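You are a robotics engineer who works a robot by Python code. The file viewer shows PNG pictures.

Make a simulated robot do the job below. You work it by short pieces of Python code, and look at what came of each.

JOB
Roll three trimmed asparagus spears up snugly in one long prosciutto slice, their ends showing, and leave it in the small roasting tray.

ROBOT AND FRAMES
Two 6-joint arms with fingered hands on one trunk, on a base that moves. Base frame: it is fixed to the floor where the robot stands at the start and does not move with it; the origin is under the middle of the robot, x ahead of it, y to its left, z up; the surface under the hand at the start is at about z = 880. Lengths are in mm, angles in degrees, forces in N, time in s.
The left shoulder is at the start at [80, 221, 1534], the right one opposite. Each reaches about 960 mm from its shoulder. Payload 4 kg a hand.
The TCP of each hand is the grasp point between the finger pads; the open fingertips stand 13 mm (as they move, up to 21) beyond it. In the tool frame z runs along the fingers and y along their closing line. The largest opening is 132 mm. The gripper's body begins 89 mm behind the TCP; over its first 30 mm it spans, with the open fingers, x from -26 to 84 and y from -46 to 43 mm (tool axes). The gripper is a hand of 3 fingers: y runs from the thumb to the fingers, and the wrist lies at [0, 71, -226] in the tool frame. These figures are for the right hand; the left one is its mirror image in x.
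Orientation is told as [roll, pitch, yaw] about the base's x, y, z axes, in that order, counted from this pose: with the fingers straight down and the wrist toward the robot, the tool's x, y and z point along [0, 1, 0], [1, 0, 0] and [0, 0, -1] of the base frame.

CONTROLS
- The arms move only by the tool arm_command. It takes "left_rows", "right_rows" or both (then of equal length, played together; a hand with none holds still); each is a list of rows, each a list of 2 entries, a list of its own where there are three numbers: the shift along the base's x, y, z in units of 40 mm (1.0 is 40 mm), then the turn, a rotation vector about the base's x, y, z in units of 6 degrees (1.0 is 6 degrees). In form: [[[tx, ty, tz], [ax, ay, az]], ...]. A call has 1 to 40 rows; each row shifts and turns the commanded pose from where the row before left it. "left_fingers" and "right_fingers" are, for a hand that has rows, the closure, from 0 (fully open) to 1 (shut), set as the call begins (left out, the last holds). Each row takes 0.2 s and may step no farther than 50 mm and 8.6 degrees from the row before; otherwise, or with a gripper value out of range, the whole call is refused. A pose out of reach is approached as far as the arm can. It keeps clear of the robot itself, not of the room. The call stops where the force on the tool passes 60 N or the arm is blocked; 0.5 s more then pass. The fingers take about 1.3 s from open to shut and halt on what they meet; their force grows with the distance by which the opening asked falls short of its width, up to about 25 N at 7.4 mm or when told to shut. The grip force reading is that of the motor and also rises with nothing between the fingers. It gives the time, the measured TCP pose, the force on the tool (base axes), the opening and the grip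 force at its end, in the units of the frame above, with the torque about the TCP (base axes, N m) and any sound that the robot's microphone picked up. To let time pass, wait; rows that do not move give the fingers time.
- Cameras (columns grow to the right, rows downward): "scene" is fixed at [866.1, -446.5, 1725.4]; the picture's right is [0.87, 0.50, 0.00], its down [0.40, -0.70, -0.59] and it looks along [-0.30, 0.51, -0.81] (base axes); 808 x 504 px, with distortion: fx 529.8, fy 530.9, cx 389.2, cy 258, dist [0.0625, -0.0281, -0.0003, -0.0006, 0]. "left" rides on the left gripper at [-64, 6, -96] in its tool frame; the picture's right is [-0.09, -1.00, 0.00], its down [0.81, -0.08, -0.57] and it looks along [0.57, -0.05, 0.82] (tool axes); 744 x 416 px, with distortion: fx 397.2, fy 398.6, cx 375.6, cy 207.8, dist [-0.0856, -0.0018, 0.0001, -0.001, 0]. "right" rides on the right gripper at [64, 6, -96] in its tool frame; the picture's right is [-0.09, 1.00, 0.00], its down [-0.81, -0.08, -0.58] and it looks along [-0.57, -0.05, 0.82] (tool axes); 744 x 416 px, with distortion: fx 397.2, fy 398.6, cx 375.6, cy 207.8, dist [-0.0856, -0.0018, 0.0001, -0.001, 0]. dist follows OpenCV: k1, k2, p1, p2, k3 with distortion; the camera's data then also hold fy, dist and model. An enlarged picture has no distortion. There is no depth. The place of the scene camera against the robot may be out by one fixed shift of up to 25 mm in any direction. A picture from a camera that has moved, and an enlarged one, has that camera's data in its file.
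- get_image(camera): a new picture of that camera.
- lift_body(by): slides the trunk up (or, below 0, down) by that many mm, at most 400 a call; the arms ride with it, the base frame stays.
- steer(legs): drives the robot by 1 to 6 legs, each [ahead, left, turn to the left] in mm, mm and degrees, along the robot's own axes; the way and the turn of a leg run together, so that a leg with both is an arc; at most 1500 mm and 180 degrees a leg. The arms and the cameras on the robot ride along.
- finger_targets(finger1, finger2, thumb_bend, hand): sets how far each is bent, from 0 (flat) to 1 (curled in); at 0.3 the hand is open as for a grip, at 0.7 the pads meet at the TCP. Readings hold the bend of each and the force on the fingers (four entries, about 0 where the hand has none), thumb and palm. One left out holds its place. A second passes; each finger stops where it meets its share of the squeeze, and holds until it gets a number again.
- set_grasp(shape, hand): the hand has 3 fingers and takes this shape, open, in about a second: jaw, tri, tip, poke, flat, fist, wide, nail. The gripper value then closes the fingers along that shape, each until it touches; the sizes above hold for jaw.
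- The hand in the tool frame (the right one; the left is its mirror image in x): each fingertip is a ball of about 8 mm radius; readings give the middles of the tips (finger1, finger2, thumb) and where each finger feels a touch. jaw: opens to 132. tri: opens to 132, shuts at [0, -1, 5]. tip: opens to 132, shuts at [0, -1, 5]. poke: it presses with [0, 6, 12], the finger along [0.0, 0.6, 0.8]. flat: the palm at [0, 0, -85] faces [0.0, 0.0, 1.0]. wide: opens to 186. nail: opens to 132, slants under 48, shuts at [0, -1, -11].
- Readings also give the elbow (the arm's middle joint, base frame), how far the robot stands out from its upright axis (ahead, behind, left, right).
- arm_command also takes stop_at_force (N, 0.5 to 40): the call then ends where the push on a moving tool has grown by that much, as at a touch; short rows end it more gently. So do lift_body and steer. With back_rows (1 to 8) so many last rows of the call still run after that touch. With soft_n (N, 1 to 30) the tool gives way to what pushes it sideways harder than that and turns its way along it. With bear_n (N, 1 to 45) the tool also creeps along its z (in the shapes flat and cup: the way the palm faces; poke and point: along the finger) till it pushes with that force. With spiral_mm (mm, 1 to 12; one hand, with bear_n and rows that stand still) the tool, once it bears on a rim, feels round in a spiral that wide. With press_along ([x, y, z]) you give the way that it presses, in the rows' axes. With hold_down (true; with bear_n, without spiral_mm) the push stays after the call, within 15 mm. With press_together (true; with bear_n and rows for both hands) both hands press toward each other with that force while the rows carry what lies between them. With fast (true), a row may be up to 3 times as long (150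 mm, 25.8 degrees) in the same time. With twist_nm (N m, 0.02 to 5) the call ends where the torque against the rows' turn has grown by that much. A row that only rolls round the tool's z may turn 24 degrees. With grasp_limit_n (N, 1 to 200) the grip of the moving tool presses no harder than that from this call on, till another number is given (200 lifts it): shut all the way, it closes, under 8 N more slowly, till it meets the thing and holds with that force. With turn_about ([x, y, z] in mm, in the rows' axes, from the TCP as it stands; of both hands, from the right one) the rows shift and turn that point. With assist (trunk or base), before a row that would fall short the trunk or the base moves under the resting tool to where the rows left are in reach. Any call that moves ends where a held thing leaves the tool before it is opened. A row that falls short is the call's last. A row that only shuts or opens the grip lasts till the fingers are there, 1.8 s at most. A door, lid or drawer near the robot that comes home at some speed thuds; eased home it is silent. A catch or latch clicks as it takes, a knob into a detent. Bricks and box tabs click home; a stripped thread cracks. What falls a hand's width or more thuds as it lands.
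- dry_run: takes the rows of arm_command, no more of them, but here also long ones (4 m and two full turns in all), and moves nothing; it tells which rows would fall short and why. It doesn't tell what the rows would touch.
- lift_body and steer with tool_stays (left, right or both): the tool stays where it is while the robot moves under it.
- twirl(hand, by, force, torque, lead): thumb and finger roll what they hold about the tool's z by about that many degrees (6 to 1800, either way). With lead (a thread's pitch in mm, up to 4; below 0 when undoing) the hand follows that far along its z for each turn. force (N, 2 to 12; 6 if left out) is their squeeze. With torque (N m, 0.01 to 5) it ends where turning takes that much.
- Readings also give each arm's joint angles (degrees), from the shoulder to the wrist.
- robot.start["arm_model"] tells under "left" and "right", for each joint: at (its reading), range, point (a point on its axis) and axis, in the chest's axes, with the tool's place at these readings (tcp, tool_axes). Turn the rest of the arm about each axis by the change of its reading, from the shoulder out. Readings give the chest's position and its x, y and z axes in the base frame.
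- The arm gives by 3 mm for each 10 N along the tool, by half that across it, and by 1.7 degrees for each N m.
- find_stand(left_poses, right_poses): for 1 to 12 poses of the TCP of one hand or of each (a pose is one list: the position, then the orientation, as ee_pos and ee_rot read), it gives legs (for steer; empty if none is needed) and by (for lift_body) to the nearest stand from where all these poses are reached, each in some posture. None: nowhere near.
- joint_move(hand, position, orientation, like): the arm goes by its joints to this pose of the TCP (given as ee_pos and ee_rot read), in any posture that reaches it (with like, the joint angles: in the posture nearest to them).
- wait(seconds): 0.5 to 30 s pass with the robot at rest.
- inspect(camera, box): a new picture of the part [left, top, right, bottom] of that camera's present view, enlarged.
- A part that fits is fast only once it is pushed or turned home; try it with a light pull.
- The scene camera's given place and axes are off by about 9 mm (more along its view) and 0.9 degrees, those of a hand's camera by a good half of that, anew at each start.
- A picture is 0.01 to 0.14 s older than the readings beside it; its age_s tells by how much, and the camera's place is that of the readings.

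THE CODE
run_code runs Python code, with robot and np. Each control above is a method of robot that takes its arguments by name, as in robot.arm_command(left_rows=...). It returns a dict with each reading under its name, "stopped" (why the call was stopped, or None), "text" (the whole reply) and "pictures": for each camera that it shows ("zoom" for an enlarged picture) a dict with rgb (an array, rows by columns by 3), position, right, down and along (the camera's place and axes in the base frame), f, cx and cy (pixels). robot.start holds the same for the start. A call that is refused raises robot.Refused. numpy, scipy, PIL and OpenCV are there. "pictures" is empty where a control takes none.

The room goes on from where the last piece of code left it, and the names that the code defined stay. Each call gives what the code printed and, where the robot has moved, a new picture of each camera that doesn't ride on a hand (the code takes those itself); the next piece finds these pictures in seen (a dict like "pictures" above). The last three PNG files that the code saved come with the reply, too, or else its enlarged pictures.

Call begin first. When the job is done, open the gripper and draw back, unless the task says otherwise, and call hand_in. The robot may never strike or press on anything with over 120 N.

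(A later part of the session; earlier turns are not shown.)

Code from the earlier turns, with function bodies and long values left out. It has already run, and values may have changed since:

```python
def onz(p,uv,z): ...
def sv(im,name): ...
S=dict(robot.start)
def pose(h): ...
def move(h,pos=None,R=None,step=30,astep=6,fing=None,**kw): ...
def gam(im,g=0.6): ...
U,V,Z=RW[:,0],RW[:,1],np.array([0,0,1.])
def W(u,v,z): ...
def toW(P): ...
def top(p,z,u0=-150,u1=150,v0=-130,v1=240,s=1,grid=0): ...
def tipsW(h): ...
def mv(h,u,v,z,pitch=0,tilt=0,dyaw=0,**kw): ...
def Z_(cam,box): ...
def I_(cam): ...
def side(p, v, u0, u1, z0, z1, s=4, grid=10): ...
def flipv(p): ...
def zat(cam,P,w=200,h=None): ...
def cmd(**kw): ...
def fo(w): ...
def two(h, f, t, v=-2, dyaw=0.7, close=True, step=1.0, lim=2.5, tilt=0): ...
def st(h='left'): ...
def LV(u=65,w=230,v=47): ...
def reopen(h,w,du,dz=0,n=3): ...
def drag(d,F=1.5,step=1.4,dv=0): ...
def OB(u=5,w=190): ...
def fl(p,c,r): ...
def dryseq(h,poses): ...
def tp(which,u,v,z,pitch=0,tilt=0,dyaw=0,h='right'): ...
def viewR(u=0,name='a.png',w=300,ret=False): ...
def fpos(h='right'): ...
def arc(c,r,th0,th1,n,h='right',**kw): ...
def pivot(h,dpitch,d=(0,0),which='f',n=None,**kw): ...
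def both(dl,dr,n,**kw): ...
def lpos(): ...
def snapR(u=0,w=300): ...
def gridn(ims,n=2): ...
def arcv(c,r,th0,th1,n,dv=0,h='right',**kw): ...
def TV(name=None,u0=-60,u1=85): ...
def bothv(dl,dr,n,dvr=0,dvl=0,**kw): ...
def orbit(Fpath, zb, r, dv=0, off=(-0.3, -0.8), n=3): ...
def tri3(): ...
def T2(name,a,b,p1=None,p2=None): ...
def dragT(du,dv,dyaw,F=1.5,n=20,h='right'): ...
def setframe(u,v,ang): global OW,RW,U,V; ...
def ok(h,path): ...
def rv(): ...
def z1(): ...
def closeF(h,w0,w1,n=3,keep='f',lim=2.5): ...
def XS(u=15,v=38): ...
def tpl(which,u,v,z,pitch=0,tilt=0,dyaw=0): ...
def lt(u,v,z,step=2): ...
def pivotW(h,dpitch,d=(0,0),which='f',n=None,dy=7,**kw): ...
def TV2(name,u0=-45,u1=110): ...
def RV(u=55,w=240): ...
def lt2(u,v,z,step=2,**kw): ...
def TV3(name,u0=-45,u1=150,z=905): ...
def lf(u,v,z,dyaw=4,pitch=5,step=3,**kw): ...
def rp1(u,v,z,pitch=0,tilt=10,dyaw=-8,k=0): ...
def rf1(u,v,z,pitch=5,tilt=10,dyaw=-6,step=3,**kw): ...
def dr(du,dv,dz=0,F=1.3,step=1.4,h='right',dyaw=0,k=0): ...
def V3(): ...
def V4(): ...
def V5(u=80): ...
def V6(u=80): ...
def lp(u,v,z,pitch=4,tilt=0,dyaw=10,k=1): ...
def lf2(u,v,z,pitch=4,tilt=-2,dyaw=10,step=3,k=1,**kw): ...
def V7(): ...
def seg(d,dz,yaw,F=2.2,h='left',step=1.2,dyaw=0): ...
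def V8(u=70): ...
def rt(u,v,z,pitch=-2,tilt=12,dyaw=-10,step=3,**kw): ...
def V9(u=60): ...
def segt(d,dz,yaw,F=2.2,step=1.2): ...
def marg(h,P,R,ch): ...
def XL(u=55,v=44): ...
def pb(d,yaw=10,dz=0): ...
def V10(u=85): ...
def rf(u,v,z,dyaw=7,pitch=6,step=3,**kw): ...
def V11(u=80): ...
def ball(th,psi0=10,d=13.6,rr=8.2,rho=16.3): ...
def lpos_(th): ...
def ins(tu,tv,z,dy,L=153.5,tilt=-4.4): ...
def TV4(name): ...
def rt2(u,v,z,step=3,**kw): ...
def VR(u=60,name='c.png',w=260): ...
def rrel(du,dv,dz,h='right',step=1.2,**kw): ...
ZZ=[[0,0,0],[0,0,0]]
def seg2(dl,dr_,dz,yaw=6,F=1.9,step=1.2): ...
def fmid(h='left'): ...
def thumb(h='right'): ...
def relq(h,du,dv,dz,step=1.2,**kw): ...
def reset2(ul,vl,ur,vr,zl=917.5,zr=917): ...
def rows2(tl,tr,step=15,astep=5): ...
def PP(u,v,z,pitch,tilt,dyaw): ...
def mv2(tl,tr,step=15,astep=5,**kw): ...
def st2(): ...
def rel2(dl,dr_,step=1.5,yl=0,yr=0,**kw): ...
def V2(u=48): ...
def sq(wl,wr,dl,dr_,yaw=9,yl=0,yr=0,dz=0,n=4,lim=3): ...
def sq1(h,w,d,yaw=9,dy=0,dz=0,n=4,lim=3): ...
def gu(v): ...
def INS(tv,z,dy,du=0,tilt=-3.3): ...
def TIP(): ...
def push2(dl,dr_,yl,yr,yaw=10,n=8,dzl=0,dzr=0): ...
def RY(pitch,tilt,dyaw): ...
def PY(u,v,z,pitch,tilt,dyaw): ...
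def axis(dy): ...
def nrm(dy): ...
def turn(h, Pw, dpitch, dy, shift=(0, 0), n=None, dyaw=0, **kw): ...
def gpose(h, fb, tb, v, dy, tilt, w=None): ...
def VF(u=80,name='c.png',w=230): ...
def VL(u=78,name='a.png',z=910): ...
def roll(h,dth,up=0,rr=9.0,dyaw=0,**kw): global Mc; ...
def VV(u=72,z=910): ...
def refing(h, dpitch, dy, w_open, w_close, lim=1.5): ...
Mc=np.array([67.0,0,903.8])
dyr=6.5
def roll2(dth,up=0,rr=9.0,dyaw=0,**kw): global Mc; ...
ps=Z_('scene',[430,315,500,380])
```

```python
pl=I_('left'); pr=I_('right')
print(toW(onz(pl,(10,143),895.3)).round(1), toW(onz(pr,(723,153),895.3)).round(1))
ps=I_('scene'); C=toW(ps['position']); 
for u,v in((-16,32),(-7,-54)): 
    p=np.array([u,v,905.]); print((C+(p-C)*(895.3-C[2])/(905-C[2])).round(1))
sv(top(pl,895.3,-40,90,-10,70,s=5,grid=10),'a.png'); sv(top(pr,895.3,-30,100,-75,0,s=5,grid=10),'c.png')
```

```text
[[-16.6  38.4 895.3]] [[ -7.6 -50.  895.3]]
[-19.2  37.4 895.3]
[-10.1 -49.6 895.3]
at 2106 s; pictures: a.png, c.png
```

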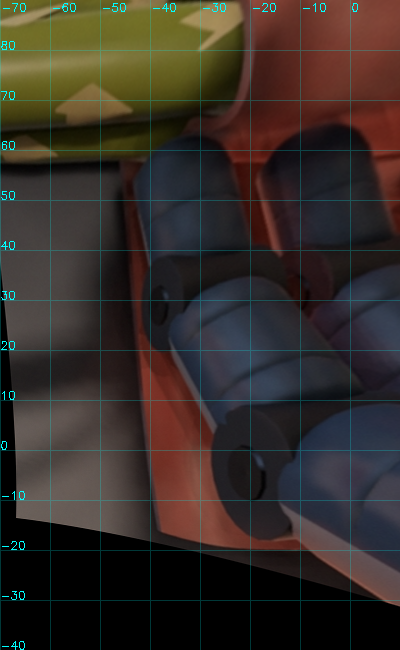

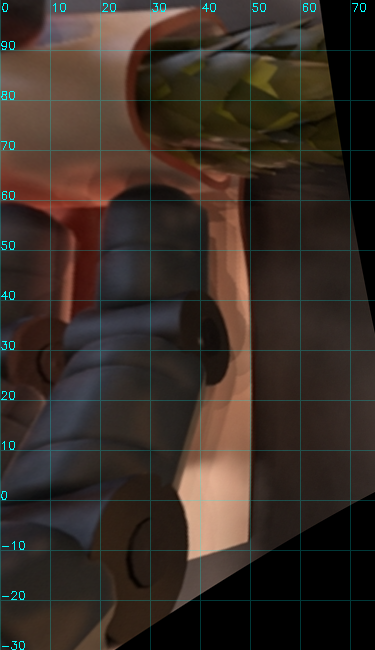

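```python
refing('left',9,7.0,25,15.5); st2()
refing('right',8,7.0,25,15); st2(); print(S['left_finger_force'],S['right_finger_force']); VV(66,912)
```

```text
left f [48.9, 38.9, 912.7] [50.8, 15.1, 913.6] t [81.5, 31.4, 928.0] w 17.7 F [-1.1  0.2  0.9] ff [0.0, 0.0, 0.0]
right f [53.2, -41.7, 905.8] [49.4, -18.3, 909.8] t [84.2, -25.3, 923.8] w 19.8 F [0.6 0.6 1.1] ff [0.0, 0.0, 0.1]
left f [50.3, 39.4, 912.7] [51.6, 14.0, 912.5] t [81.5, 31.4, 927.9] w 15.3 F [-1.3  0.5  0.4] ff [0.1, 0.0, 0.0]
right f [56.4, -41.9, 910.8] [52.4, -18.8, 913.4] t [86.2, -25.3, 923.6] w 17.6 F [-0.1 -0.3  1. ] ff [0.1, 0.0, 0.0]
0.6 1.4
at 2114 s; pictures: scene, a.png, c.png
```

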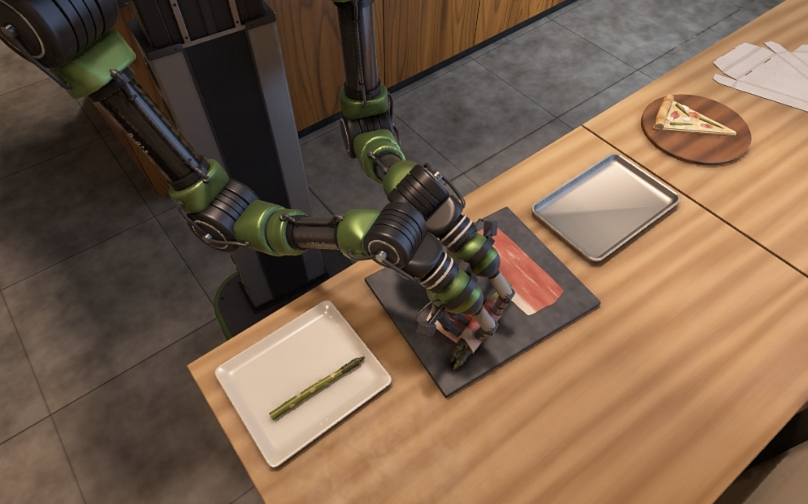

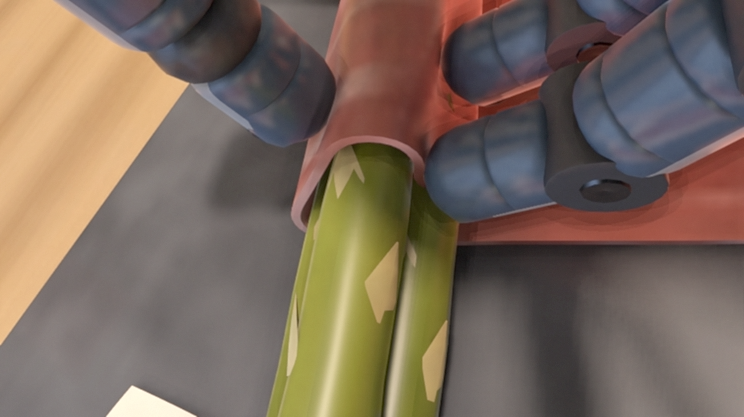

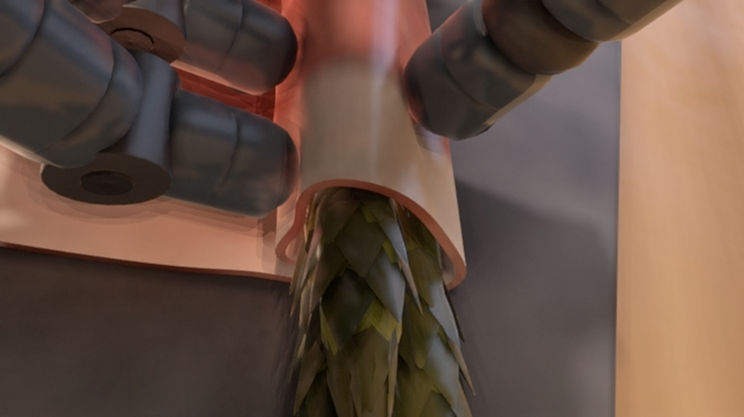

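```python
Mc=np.array([64.3,0,903.7]); dyr=6.0
roll2(20,up=-0.5); VV(60,912); TV3('b.png')
```

```text
[ 61.2  -0.3 903.7]
left f [45.1, 38.4, 909.1] [46.6, 12.9, 908.4] t [69.4, 29.5, 933.7] w 15.1 F [-0.6  0.2 -0.1] ff [0.0, 0.0, 0.0]
right f [52.7, -41.7, 906.2] [47.9, -18.7, 908.1] t [76.5, -25.7, 928.8] w 17.6 F [ 0.3 -0.  -1. ] ff [0.0, 0.1, 0.0]
0.1 1.4
at 2118 s; pictures: scene, a.png, c.png, b.png
```

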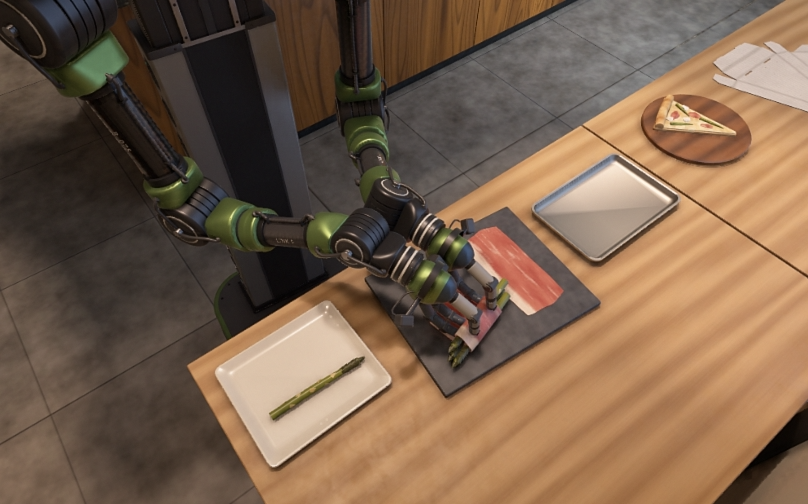

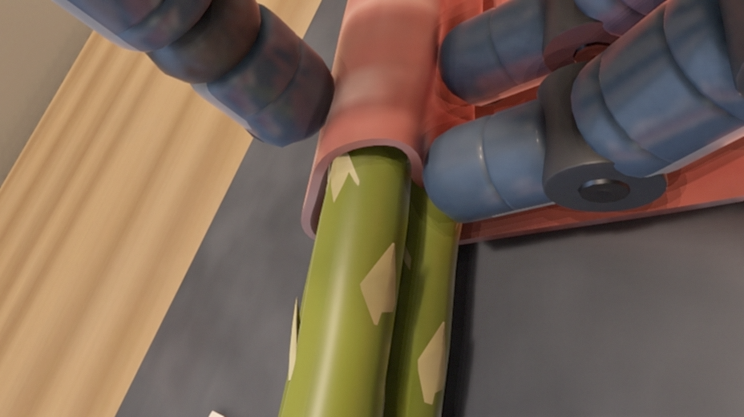

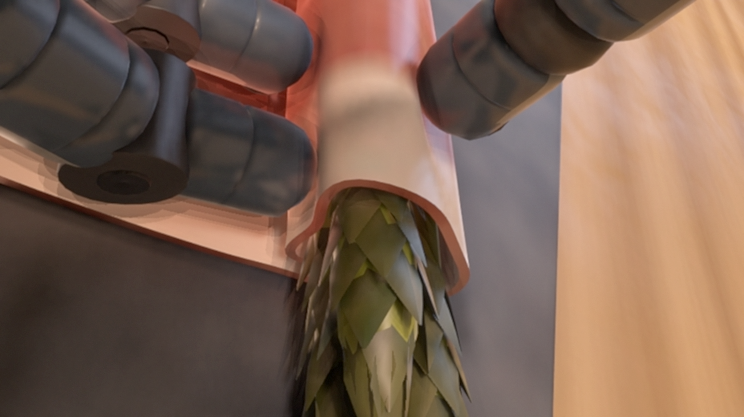

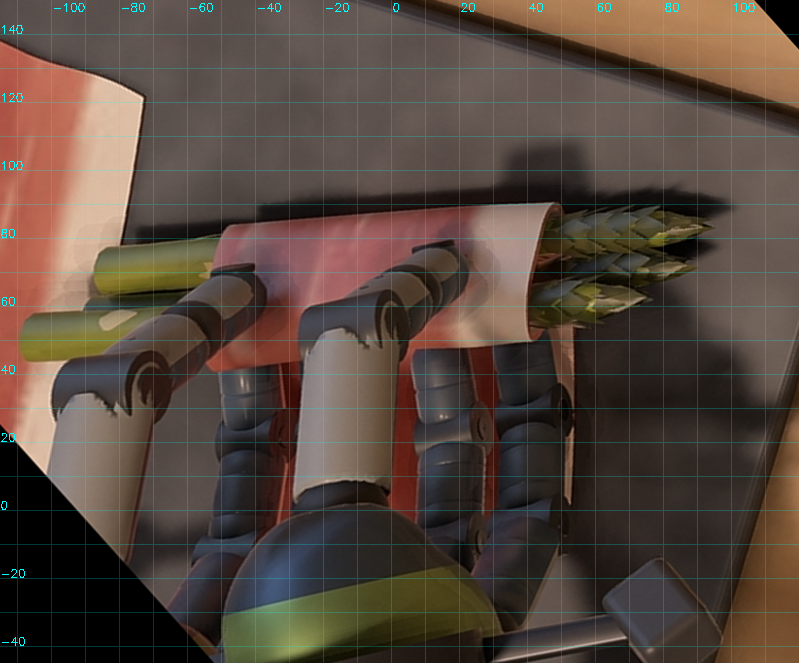

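```python
y=pose('left')[1][:,1]
cmd(left_rows=[[list((-y*3+Z*1.5)/3/40),[0,0,0]]]*3,left_fingers=fo(30)); st2()
relq('left',-6,2,10,3); relq('left',-6,12,28,7)
mv('left',45,115,972,-8,-25,8,step=15,fing=0.0); mv('left',48,160,930,0,-42,9,step=15)
def XC(u=62,vc=91):
    pl=zat('left',W(u,70,908),280); sv(side(pl,vc,u-45,u+35,885,935,s=9,grid=5),'c.png')
sv(XL(65,47),'a.png'); XC(); TV3('b.png'); st('right')
```

```text
left f [41.0, 37.1, 906.6] [43.6, 13.4, 907.3] t [75.1, 30.2, 940.0] w 28.1 F [-0.8  0.5 -0.8] ff [0.0, 0.1, 0.0]
right f [52.6, -41.6, 906.3] [47.8, -18.6, 908.2] t [76.3, -25.6, 928.9] w 17.4 F [-0.1  0.2  0. ] ff [0.0, 0.1, 0.0]
right thumb [ 76.4 -25.2 928.9] fing [ 50.3 -29.8 907.2] w 17.4 gf 1.4 F [-0.7 -0.   0.1] ff [0.0, 0.0, 0.0]
at 2129 s; pictures: scene, a.png, c.png, b.png
```

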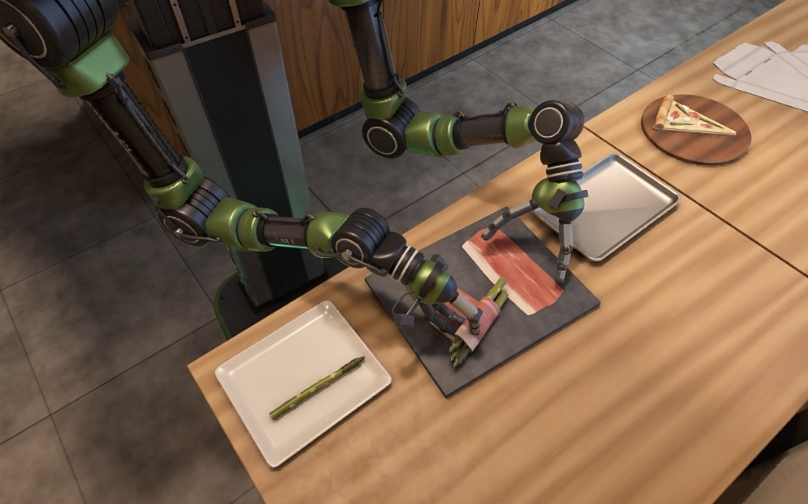

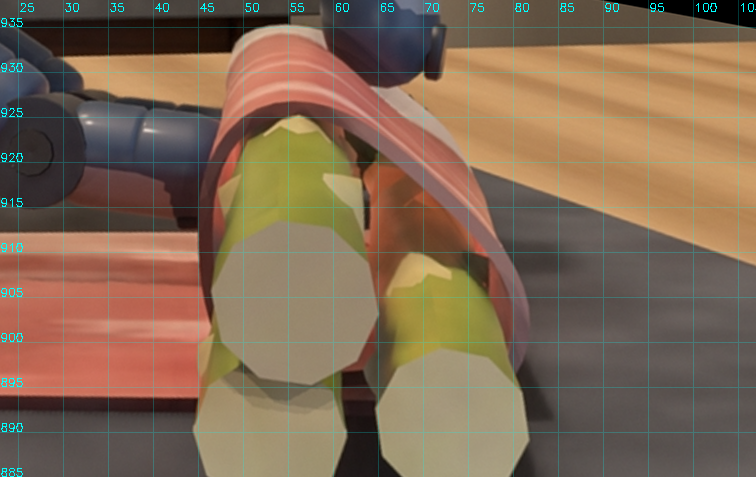

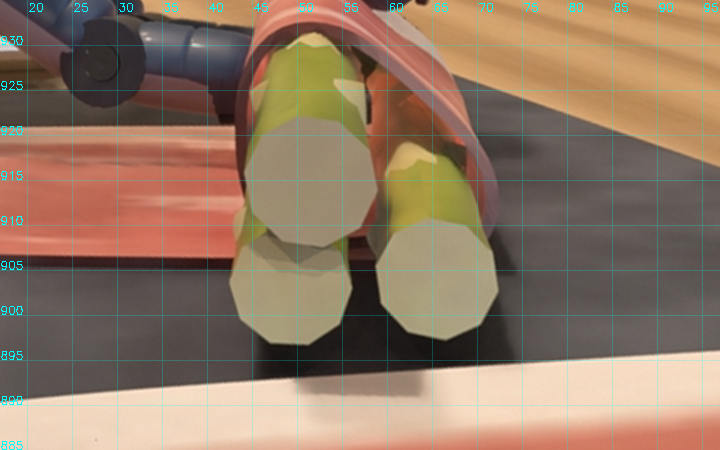

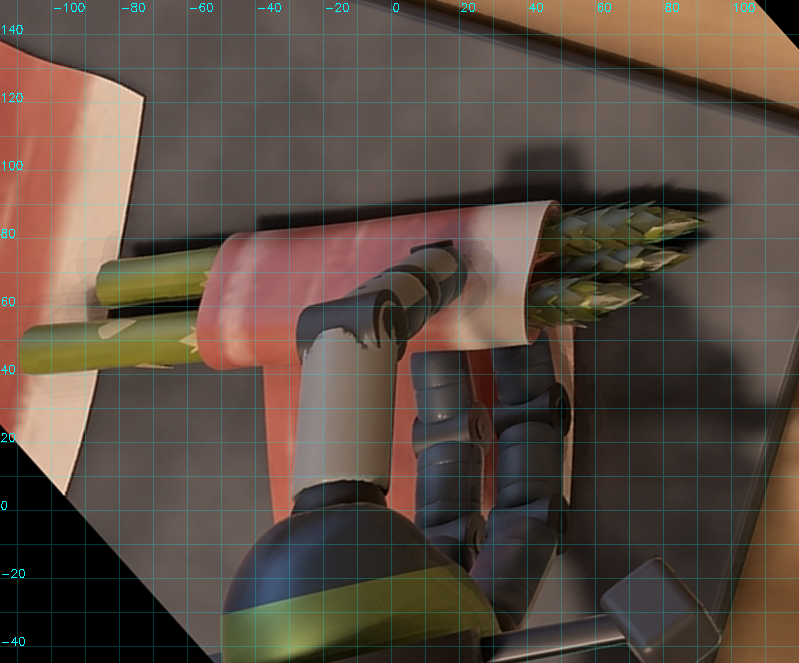

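```python
mv('left',40,115,972,-10,-25,8,step=15,fing=fo(32))
P,R,pit=gpose('left',(42.5,906.5),(69.3,924.8),28,7.5,-2); print(toW(P),pit)
print(ok('left',[(P+Z*45+V*20,R),(P+Z*25,R),(P,R)]))
move('left',P+Z*45+V*20-U*6,R,step=15); move('left',P+Z*26-U*6,R,step=5,stop_at_force=3); move('left',P+Z*9-U*2,R,step=3,stop_at_force=2.5)
zl=tipsW('left')[:2,2].min(); relq('left',0,0,905.3-zl,1.2,stop_at_force=2.5); st2(); print(toW(pose('left')[0])); VV(58,912)
```

```text
[ 53.   27.8 919.4] -31.65479650867062
(7, 'every row is in reach')
left f [33.9, 39.5, 904.4] [36.0, 15.8, 905.2] t [75.8, 32.4, 931.0] w 30.1 F [-0.2 -0.5  0.1] ff [0.0, 0.0, 0.0]
right f [52.6, -41.6, 906.4] [47.8, -18.6, 908.3] t [76.3, -25.6, 929.0] w 17.4 F [ 0.3  0.5 -0.4] ff [0.0, 0.0, 0.0]
[ 52.   29.7 922.1]
at 2138 s; pictures: scene, a.png, c.png
```

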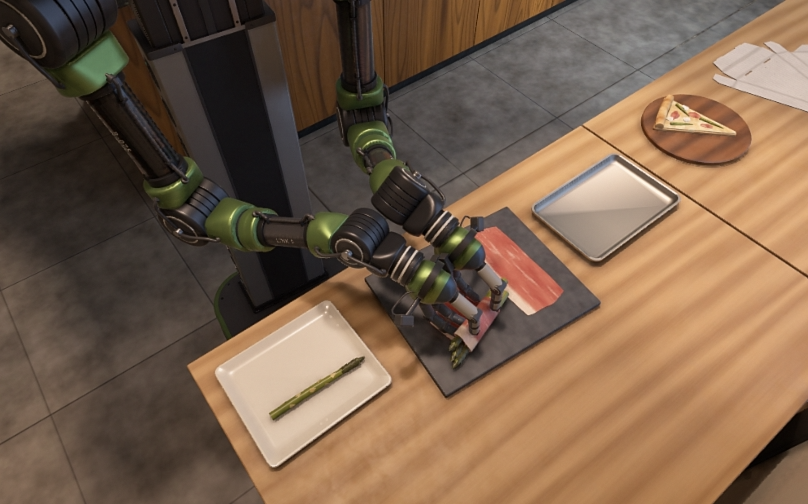

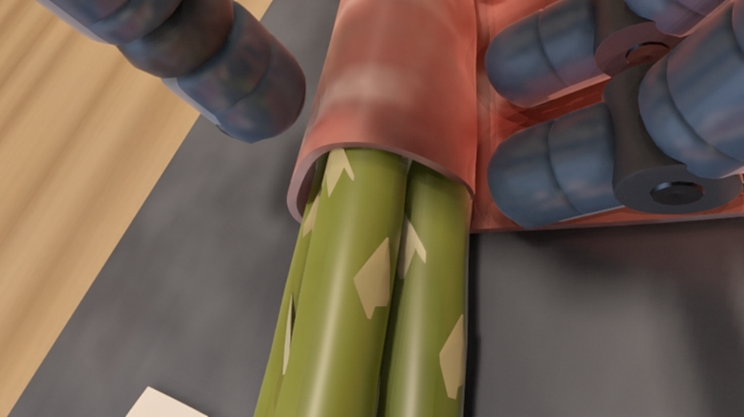

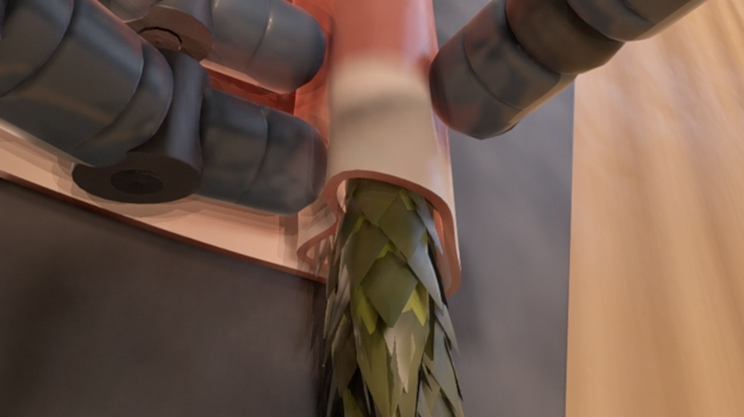

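```python
cmd(left_rows=[[[0,0,-0.35/40],[0,0,0]]]*4+[ZZ]*1,left_fingers=fo(22),grasp_limit_n=2); st2(); VL(58,'b.png',912)
cmd(left_rows=[[[0,0,-0.35/40],[0,0,0]]]*4+[ZZ]*4,left_fingers=fo(13),grasp_limit_n=2); st2(); print(S['left_finger_force'],S['right_finger_force']); VV(58,912)
```

```text
left f [36.4, 38.1, 907.1] [39.1, 13.8, 907.9] t [69.6, 30.8, 928.7] w 22.3 F [ 1.  -0.8  0.6] ff [0.1, 0.0, 0.1]
right f [52.5, -41.6, 906.4] [47.7, -18.6, 908.3] t [76.2, -25.6, 929.0] w 17.4 F [ 0.3 -0.1  0.7] ff [0.0, 0.0, 0.1]
left f [36.3, 39.6, 906.3] [38.1, 15.0, 907.1] t [66.6, 31.7, 926.0] w 21.0 F [-0.1 -0.1  2.5] ff [0.1, 0.0, 0.0]
right f [53.6, -41.5, 906.8] [47.7, -18.7, 908.2] t [76.2, -25.7, 928.9] w 17.4 F [-0.   0.1 -0.5] ff [0.0, 0.1, 0.1]
1.5 2.0
at 2142 s; pictures: scene, b.png, a.png, c.png
```

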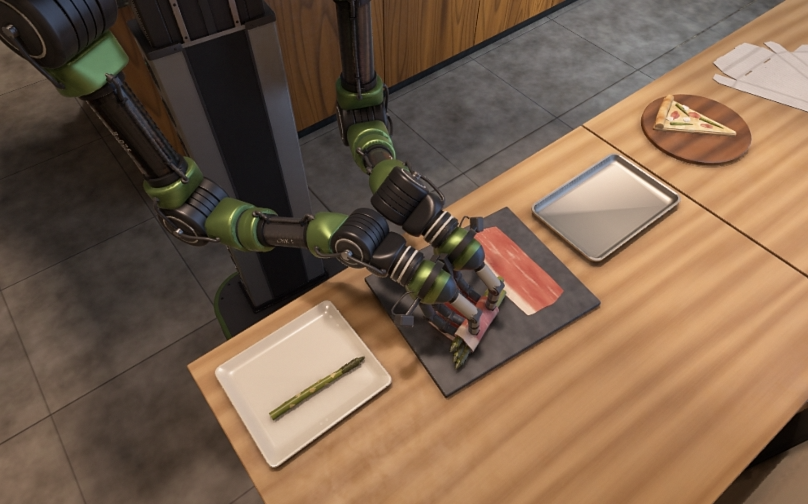

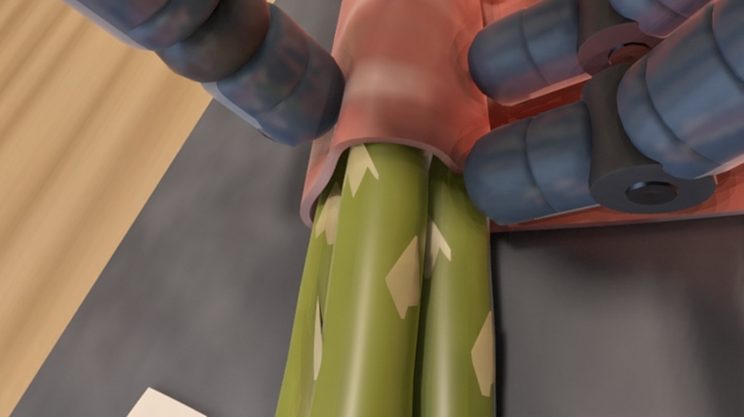

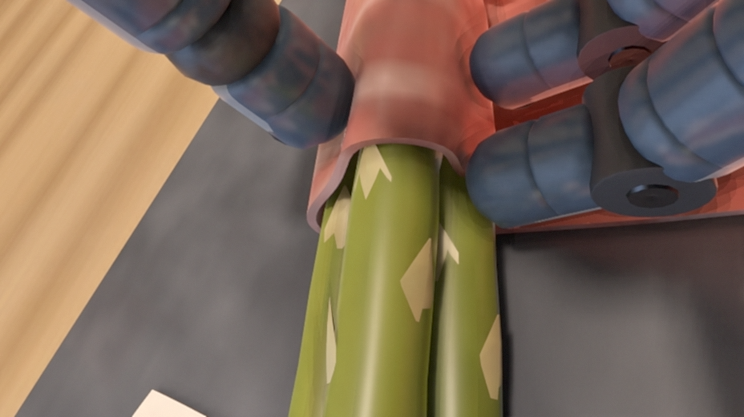

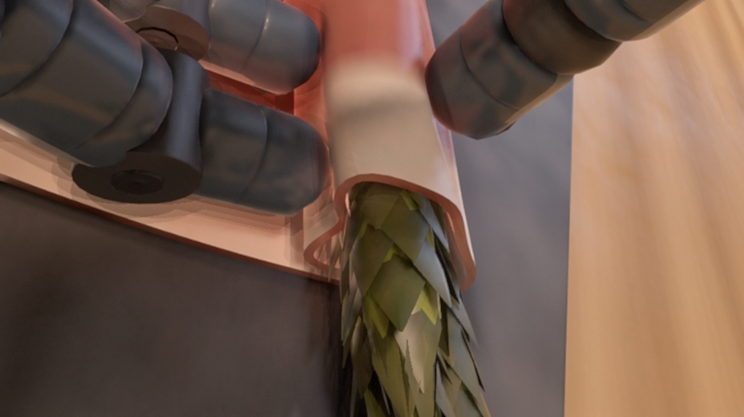

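```python
Mc=np.array([52.5,27.5,903.8]); dyr=8
roll('left',13,up=0.8,rr=3); st2(); VV(55,912); TV3('b.png')
```

```text
Mc [ 51.8  27.4 903.8] f [35.5, 39.6, 903.9] [37.3, 15.0, 904.3] t [60.8, 31.1, 929.4] w 20.7 gf 2.3 F [ 0.2 -0.2  1.2]
left f [35.5, 39.6, 903.9] [37.3, 15.0, 904.3] t [60.8, 31.1, 929.4] w 20.7 F [ 0.2 -0.2  1.2] ff [0.1, 0.0, 0.1]
right f [53.6, -41.4, 906.9] [46.5, -17.9, 908.4] t [76.2, -25.6, 929.0] w 17.4 F [-0.   0.1  0.1] ff [0.0, 0.1, 0.0]
at 2145 s; pictures: scene, a.png, c.png, b.png
```

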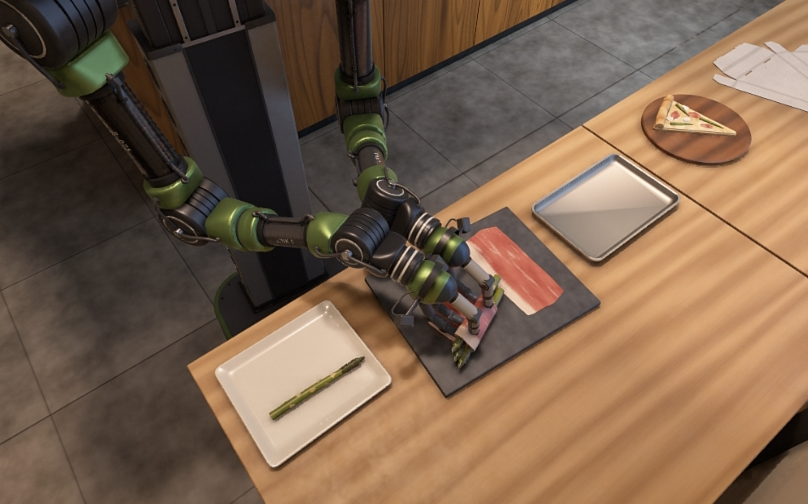

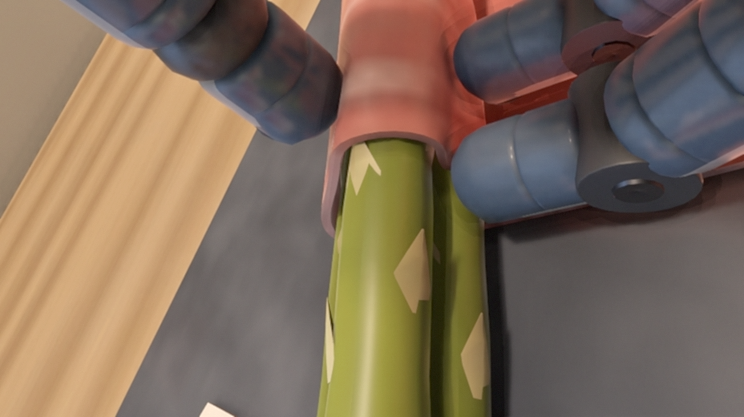

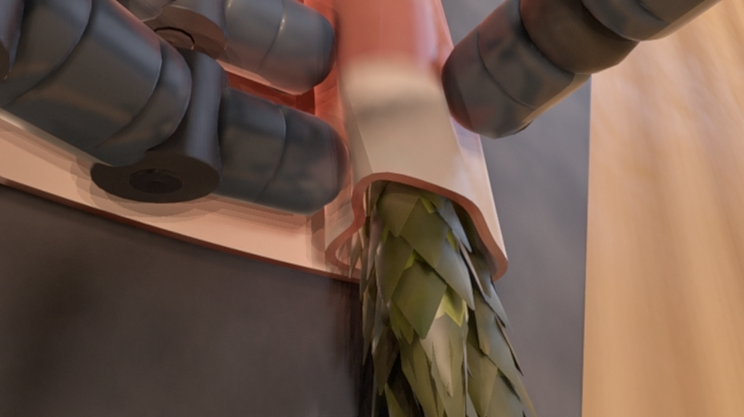

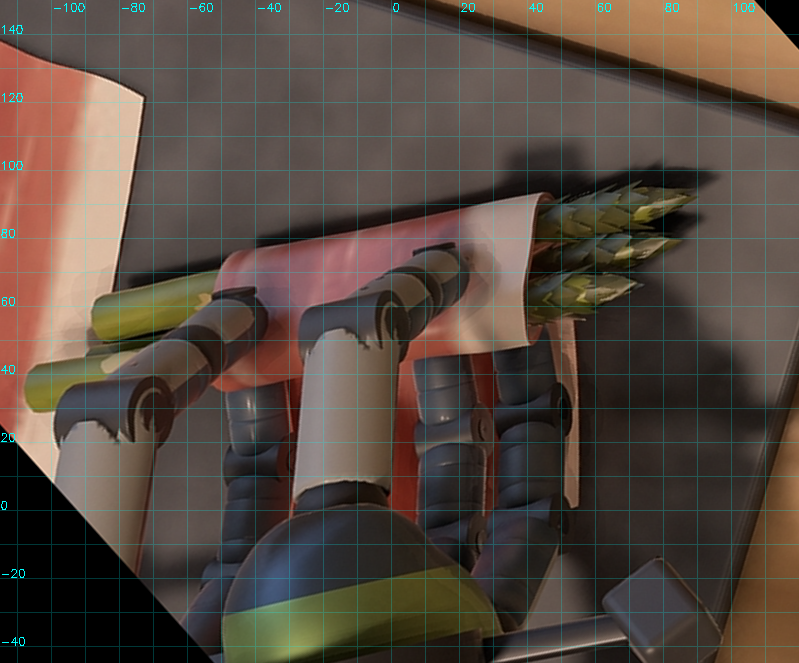

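```python
y=pose('right')[1][:,1]
turn('right',thumb('right'),6,9,shift=(2,2.5),n=3,right_fingers=fo(27)); st2()
relq('right',-5,-2,9,3); relq('right',-6,-14,28,7)
mv('right',45,-120,975,-10,22,3,step=15,fing=0.0); mv('right',62,-150,936,-6,40,2,step=12)
pr=zat('right',W(72,-48,908),190); sv(gam(flipv(pr),0.8),'c.png'); sv(side(pr,-44,35,115,885,935,s=9,grid=5),'a.png'); TV3('b.png',z=910); st('left')
```

```text
left f [35.8, 39.1, 904.1] [37.6, 14.6, 904.5] t [61.1, 30.6, 929.7] w 20.7 F [-0.8  0.   0.5] ff [0.0, 0.1, 0.1]
right f [46.2, -42.4, 908.7] [41.6, -19.0, 912.5] t [81.9, -26.0, 934.8] w 27.8 F [ 0.1 -0.4 -0.3] ff [0.0, 0.1, 0.0]
NOTE: ['right hand out of reach, approached as far as the arm can: row 3 (row 3: joint 6 at its end (1 is at the shoulder); short by 11.0 mm and 4.0 degrees)']
left thumb [ 60.3  29.3 930.2] fing [ 36.5  25.3 904.1] w 20.7 gf 1.8 F [0.1 0.4 0.4] ff [0.0, 0.0, 0.1]
at 2152 s; pictures: scene, c.png, a.png, b.png
```

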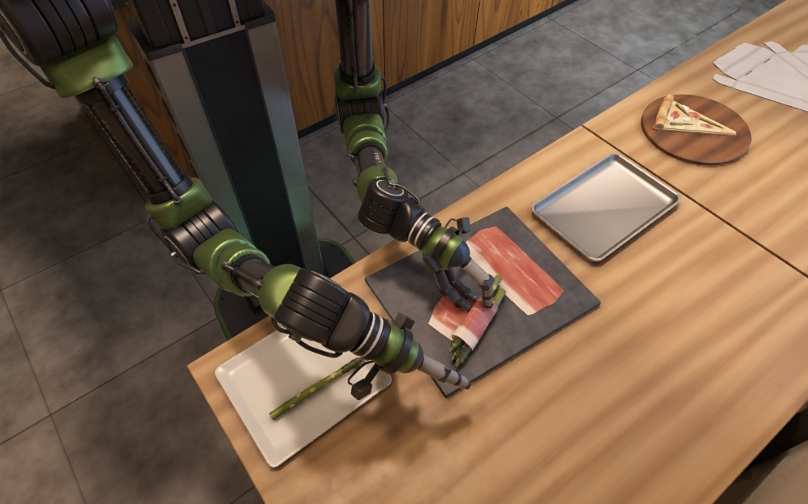

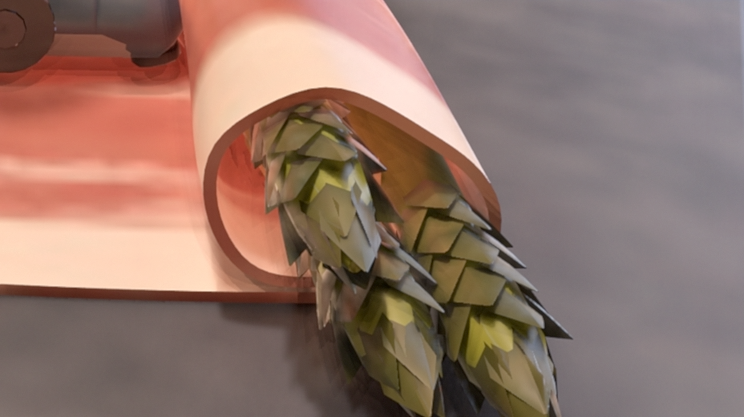

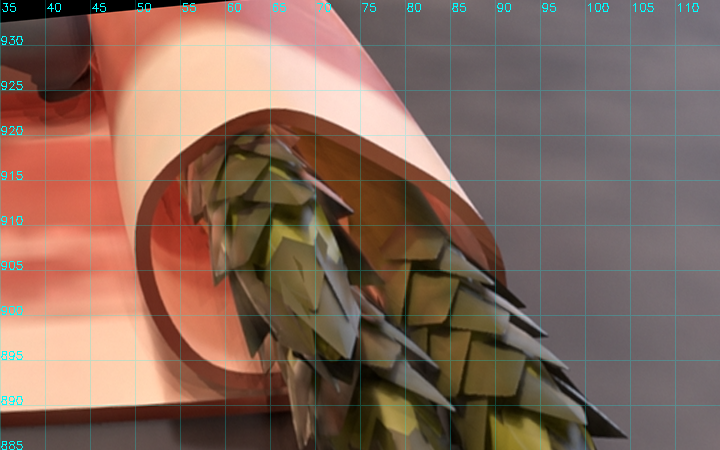

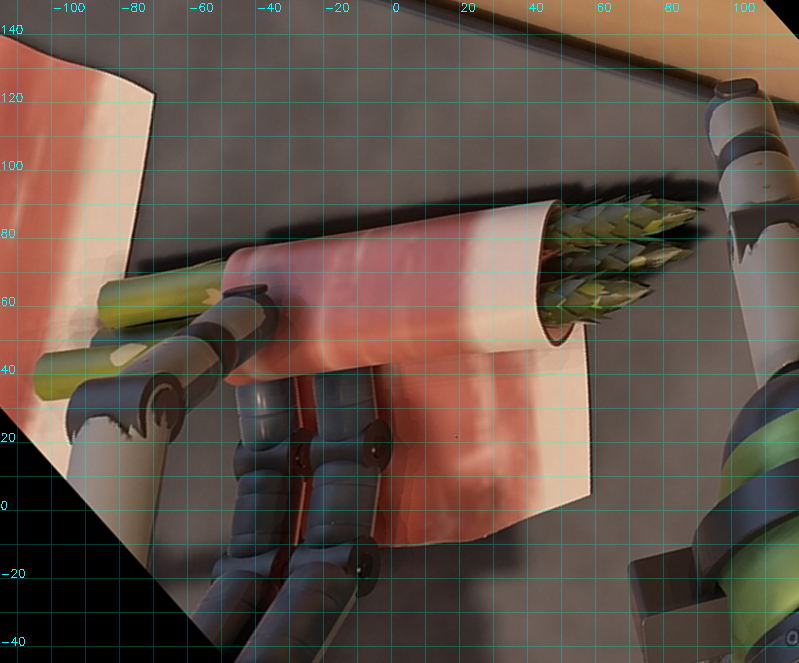

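```python
mv('right',45,-155,936,-6,40,-4,step=8)
th=thumb('left'); y=pose('left')[1][:,1]
# open 12 mm about a fixed thumb while pitching the fingers up
P,R=pose('left'); d=y*6
cmd(left_rows=[[list(d/4/40),list(axis(10)*14/4/6)]]*4,turn_about=list(W(*th)-y*0-P),left_fingers=fo(32.5)); st('left'); VF(62,'a.png',250)
turn('left',thumb('left'),10,10,shift=(-7,-1.5),n=7); st('left'); VF(58,'c.png',250); TV3('b.png',z=910)
```

```text
left thumb [ 64.3  29.7 929.6] fing [ 22.   23.2 902.1] w 32.1 gf 0.0 F [-0.1  0.6  0.7] ff [0.0, 0.0, 0.0]
left thumb [ 56.9  28.8 929.5] fing [ 10.6  21.7 909.7] w 32.1 gf 0.1 F [ 0.5 -0.3  1.2] ff [0.0, 0.2, 0.1]
at 2159 s; pictures: scene, a.png, c.png, b.png
```

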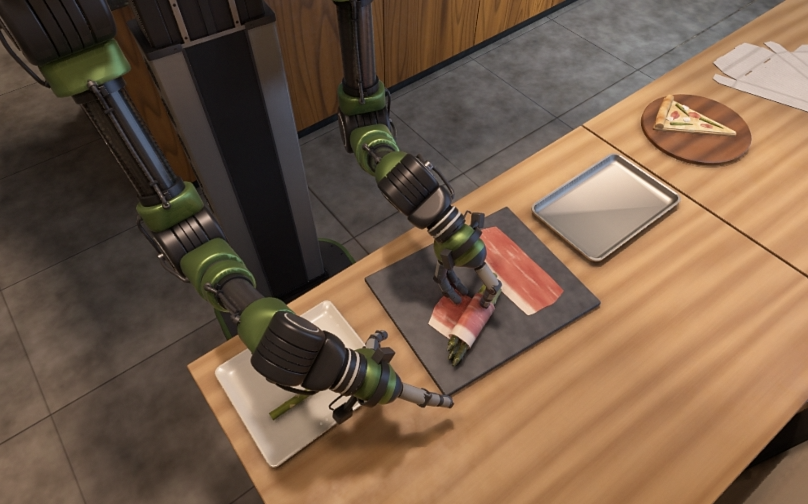

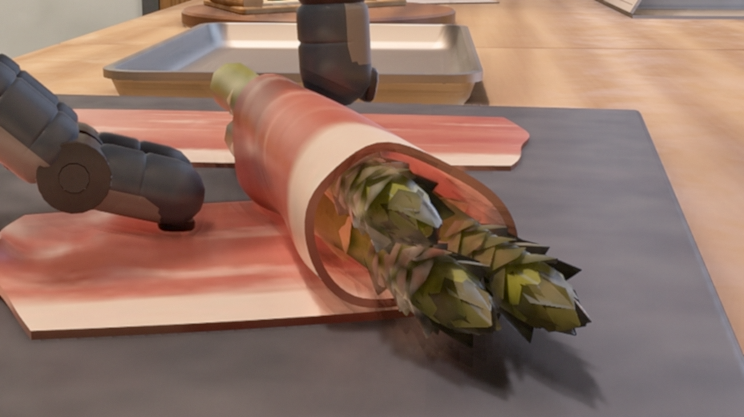

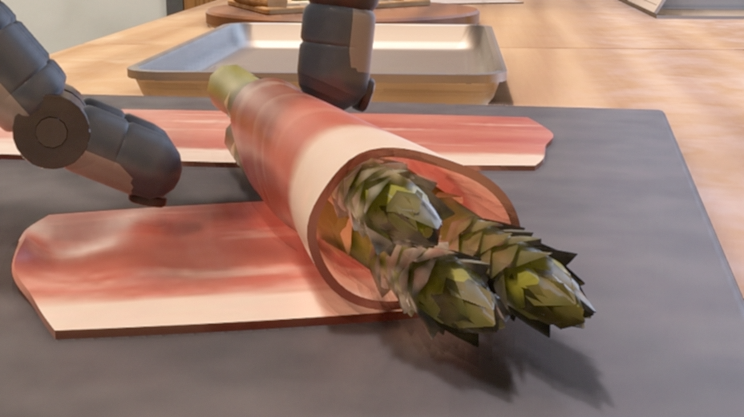

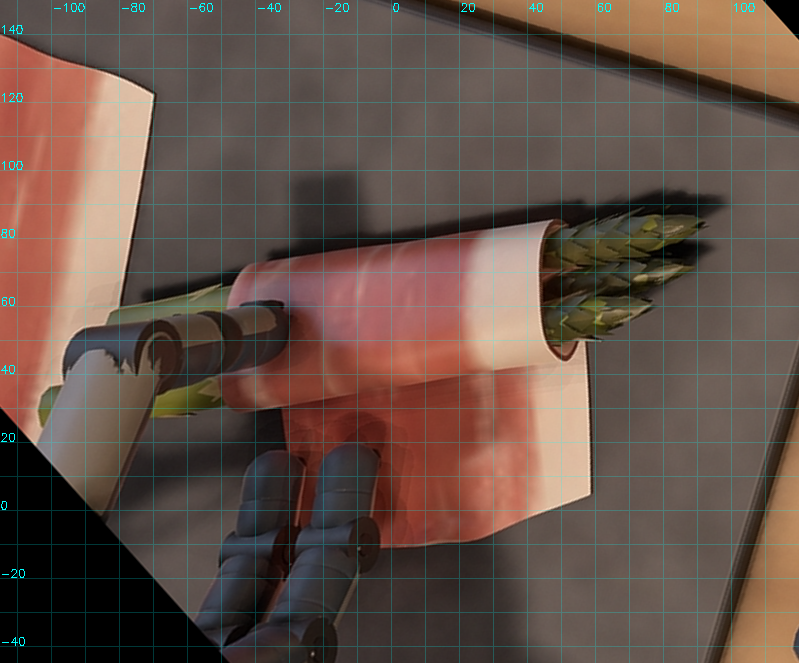

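```python
relq('left',0,2,12,3); relq('left',0,12,25,7)
mv('left',30,115,972,-8,-25,8,step=15,fing=0.0); mv('left',28,160,930,0,-42,11,step=15)
sv(XL(52,45),'a.png'); XC(48,90); TV3('b.png',z=910)
```

```text
at 2165 s; pictures: scene, a.png, c.png, b.png
```

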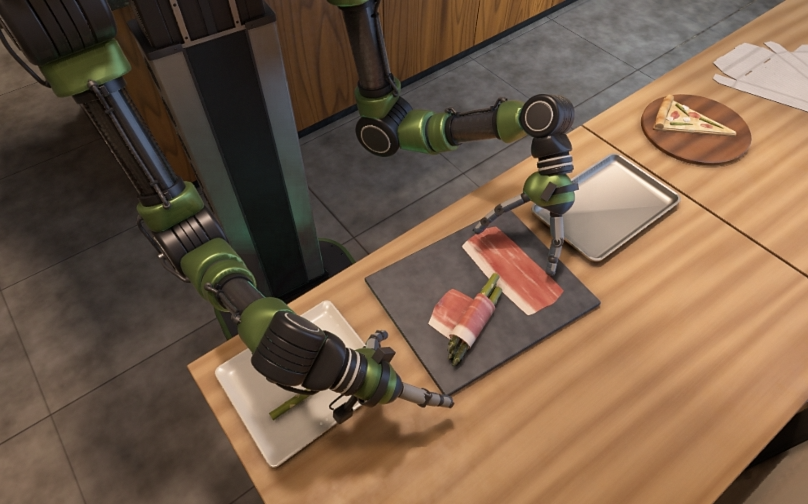

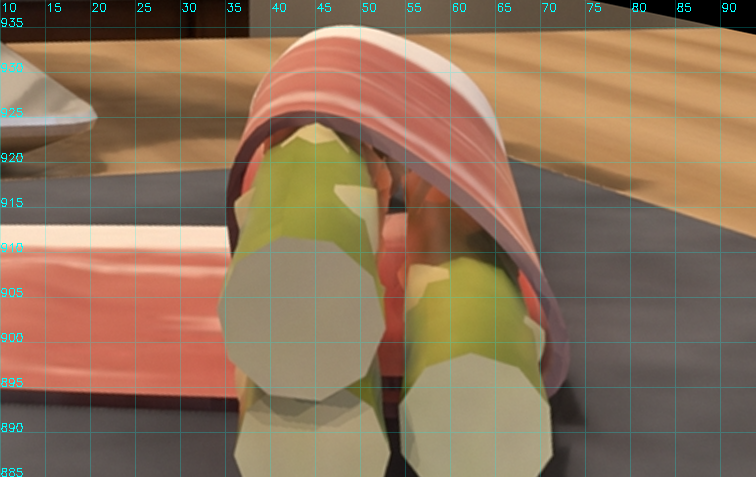

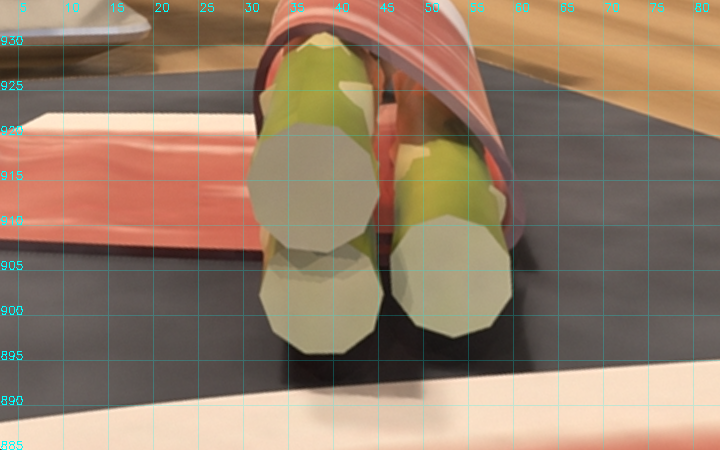

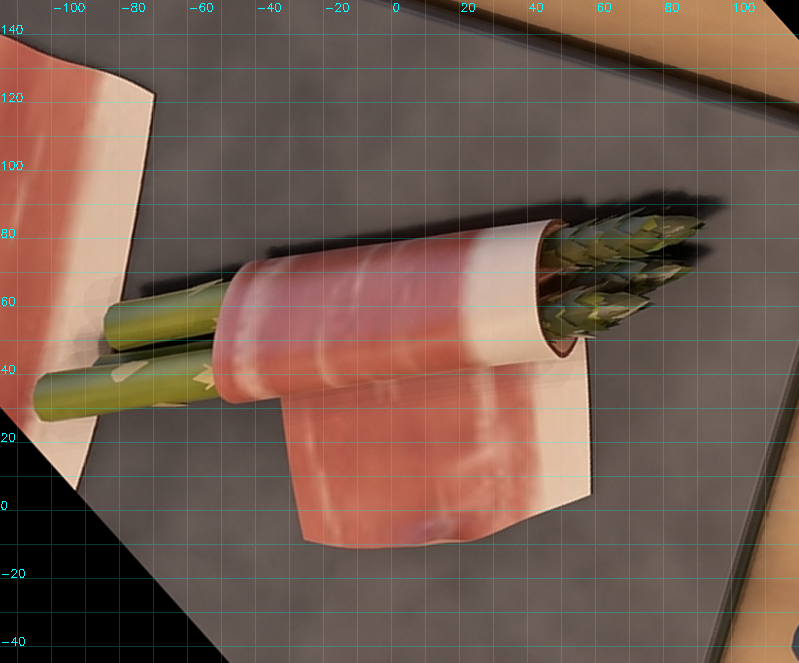

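```python
mv('left',55,125,975,0,-25,10,step=20)
lf(60,8,960,dyaw=10,step=20); lf(60,8,938,dyaw=10,step=5,stop_at_force=3); p=fmid(); relq('left',60-p[0],8-p[1],929.5-p[2],1.3,stop_at_force=2.5)
r=cmd(left_rows=[ZZ]*5,bear_n=1.3,press_along=[0,0,-1]); st('left'); VF(58,'a.png',250)
seg(10,0,10,F=1.5); VF(54,'b.png',250)
seg(8,-2,10,F=1.5); VF(50,'c.png',250)
```

```text
left thumb [206.5  34.9 918.2] fing [ 60.2   8.7 929.3] w 131.6 gf 0.0 F [-0.3 -0.4  0.5] ff [0.0, 0.0, 0.0]
[[48.1, 18.8, 928.4], [52.2, -5.6, 928.9]] F [0.1 0.6 1.2]
[[42.1, 16.0, 924.4], [45.1, -7.4, 924.0]] F [-0.6  0.6  1.8]
at 2178 s; pictures: scene, a.png, b.png, c.png
```

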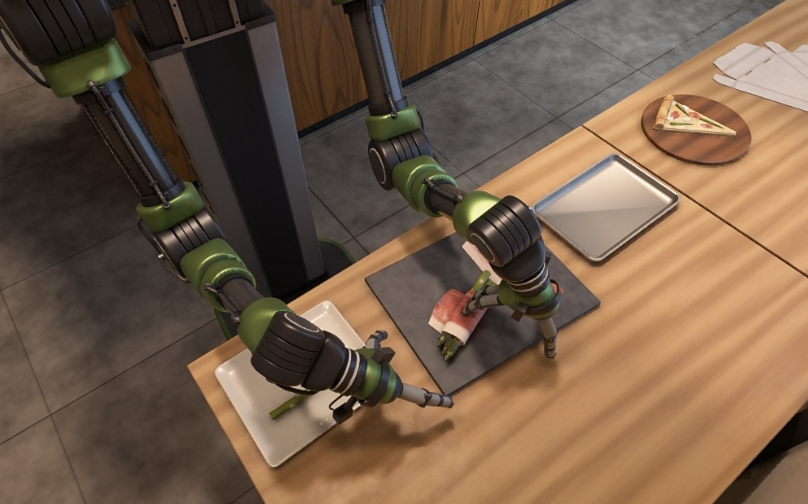

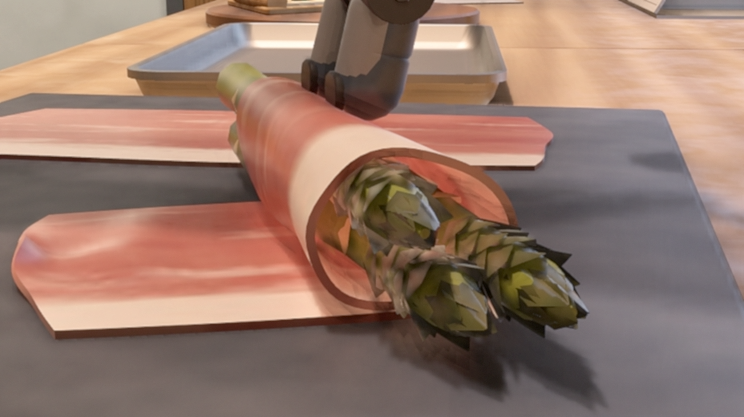

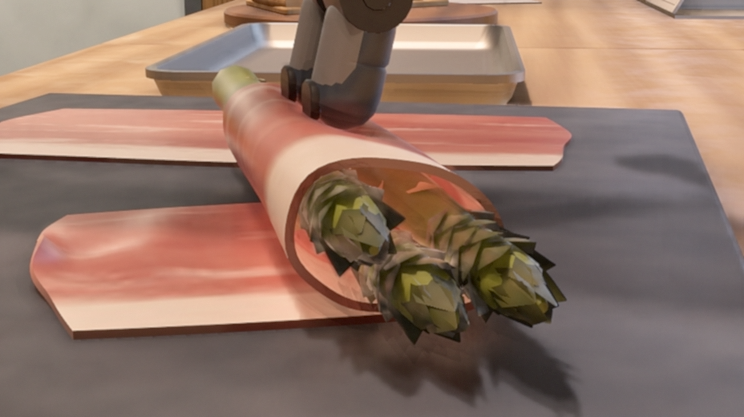

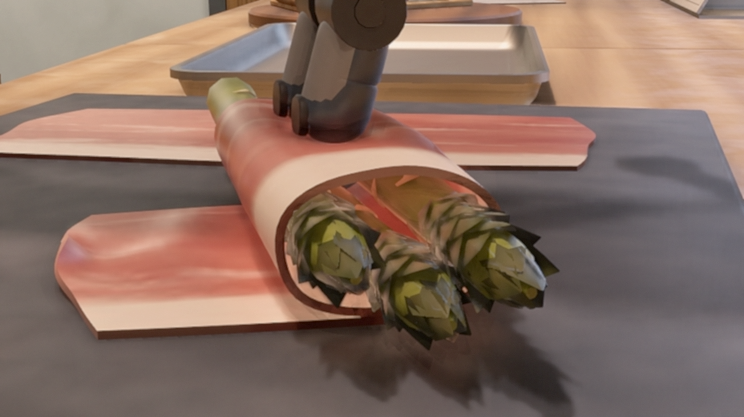

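```python
seg(8,-2.5,10,F=1.5); VF(46,'a.png',250)
seg(7,-2.5,10,F=1.5); VF(42,'c.png',250); TV3('b.png',z=908)
```

```text
[[34.0, 14.9, 923.7], [37.1, -8.4, 923.6]] F [-0.5  1.1  2.4]
[[27.6, 13.9, 922.4], [30.0, -9.4, 923.2]] F [-0.5 -0.7  1.1]
at 2186 s; pictures: scene, a.png, c.png, b.png
```

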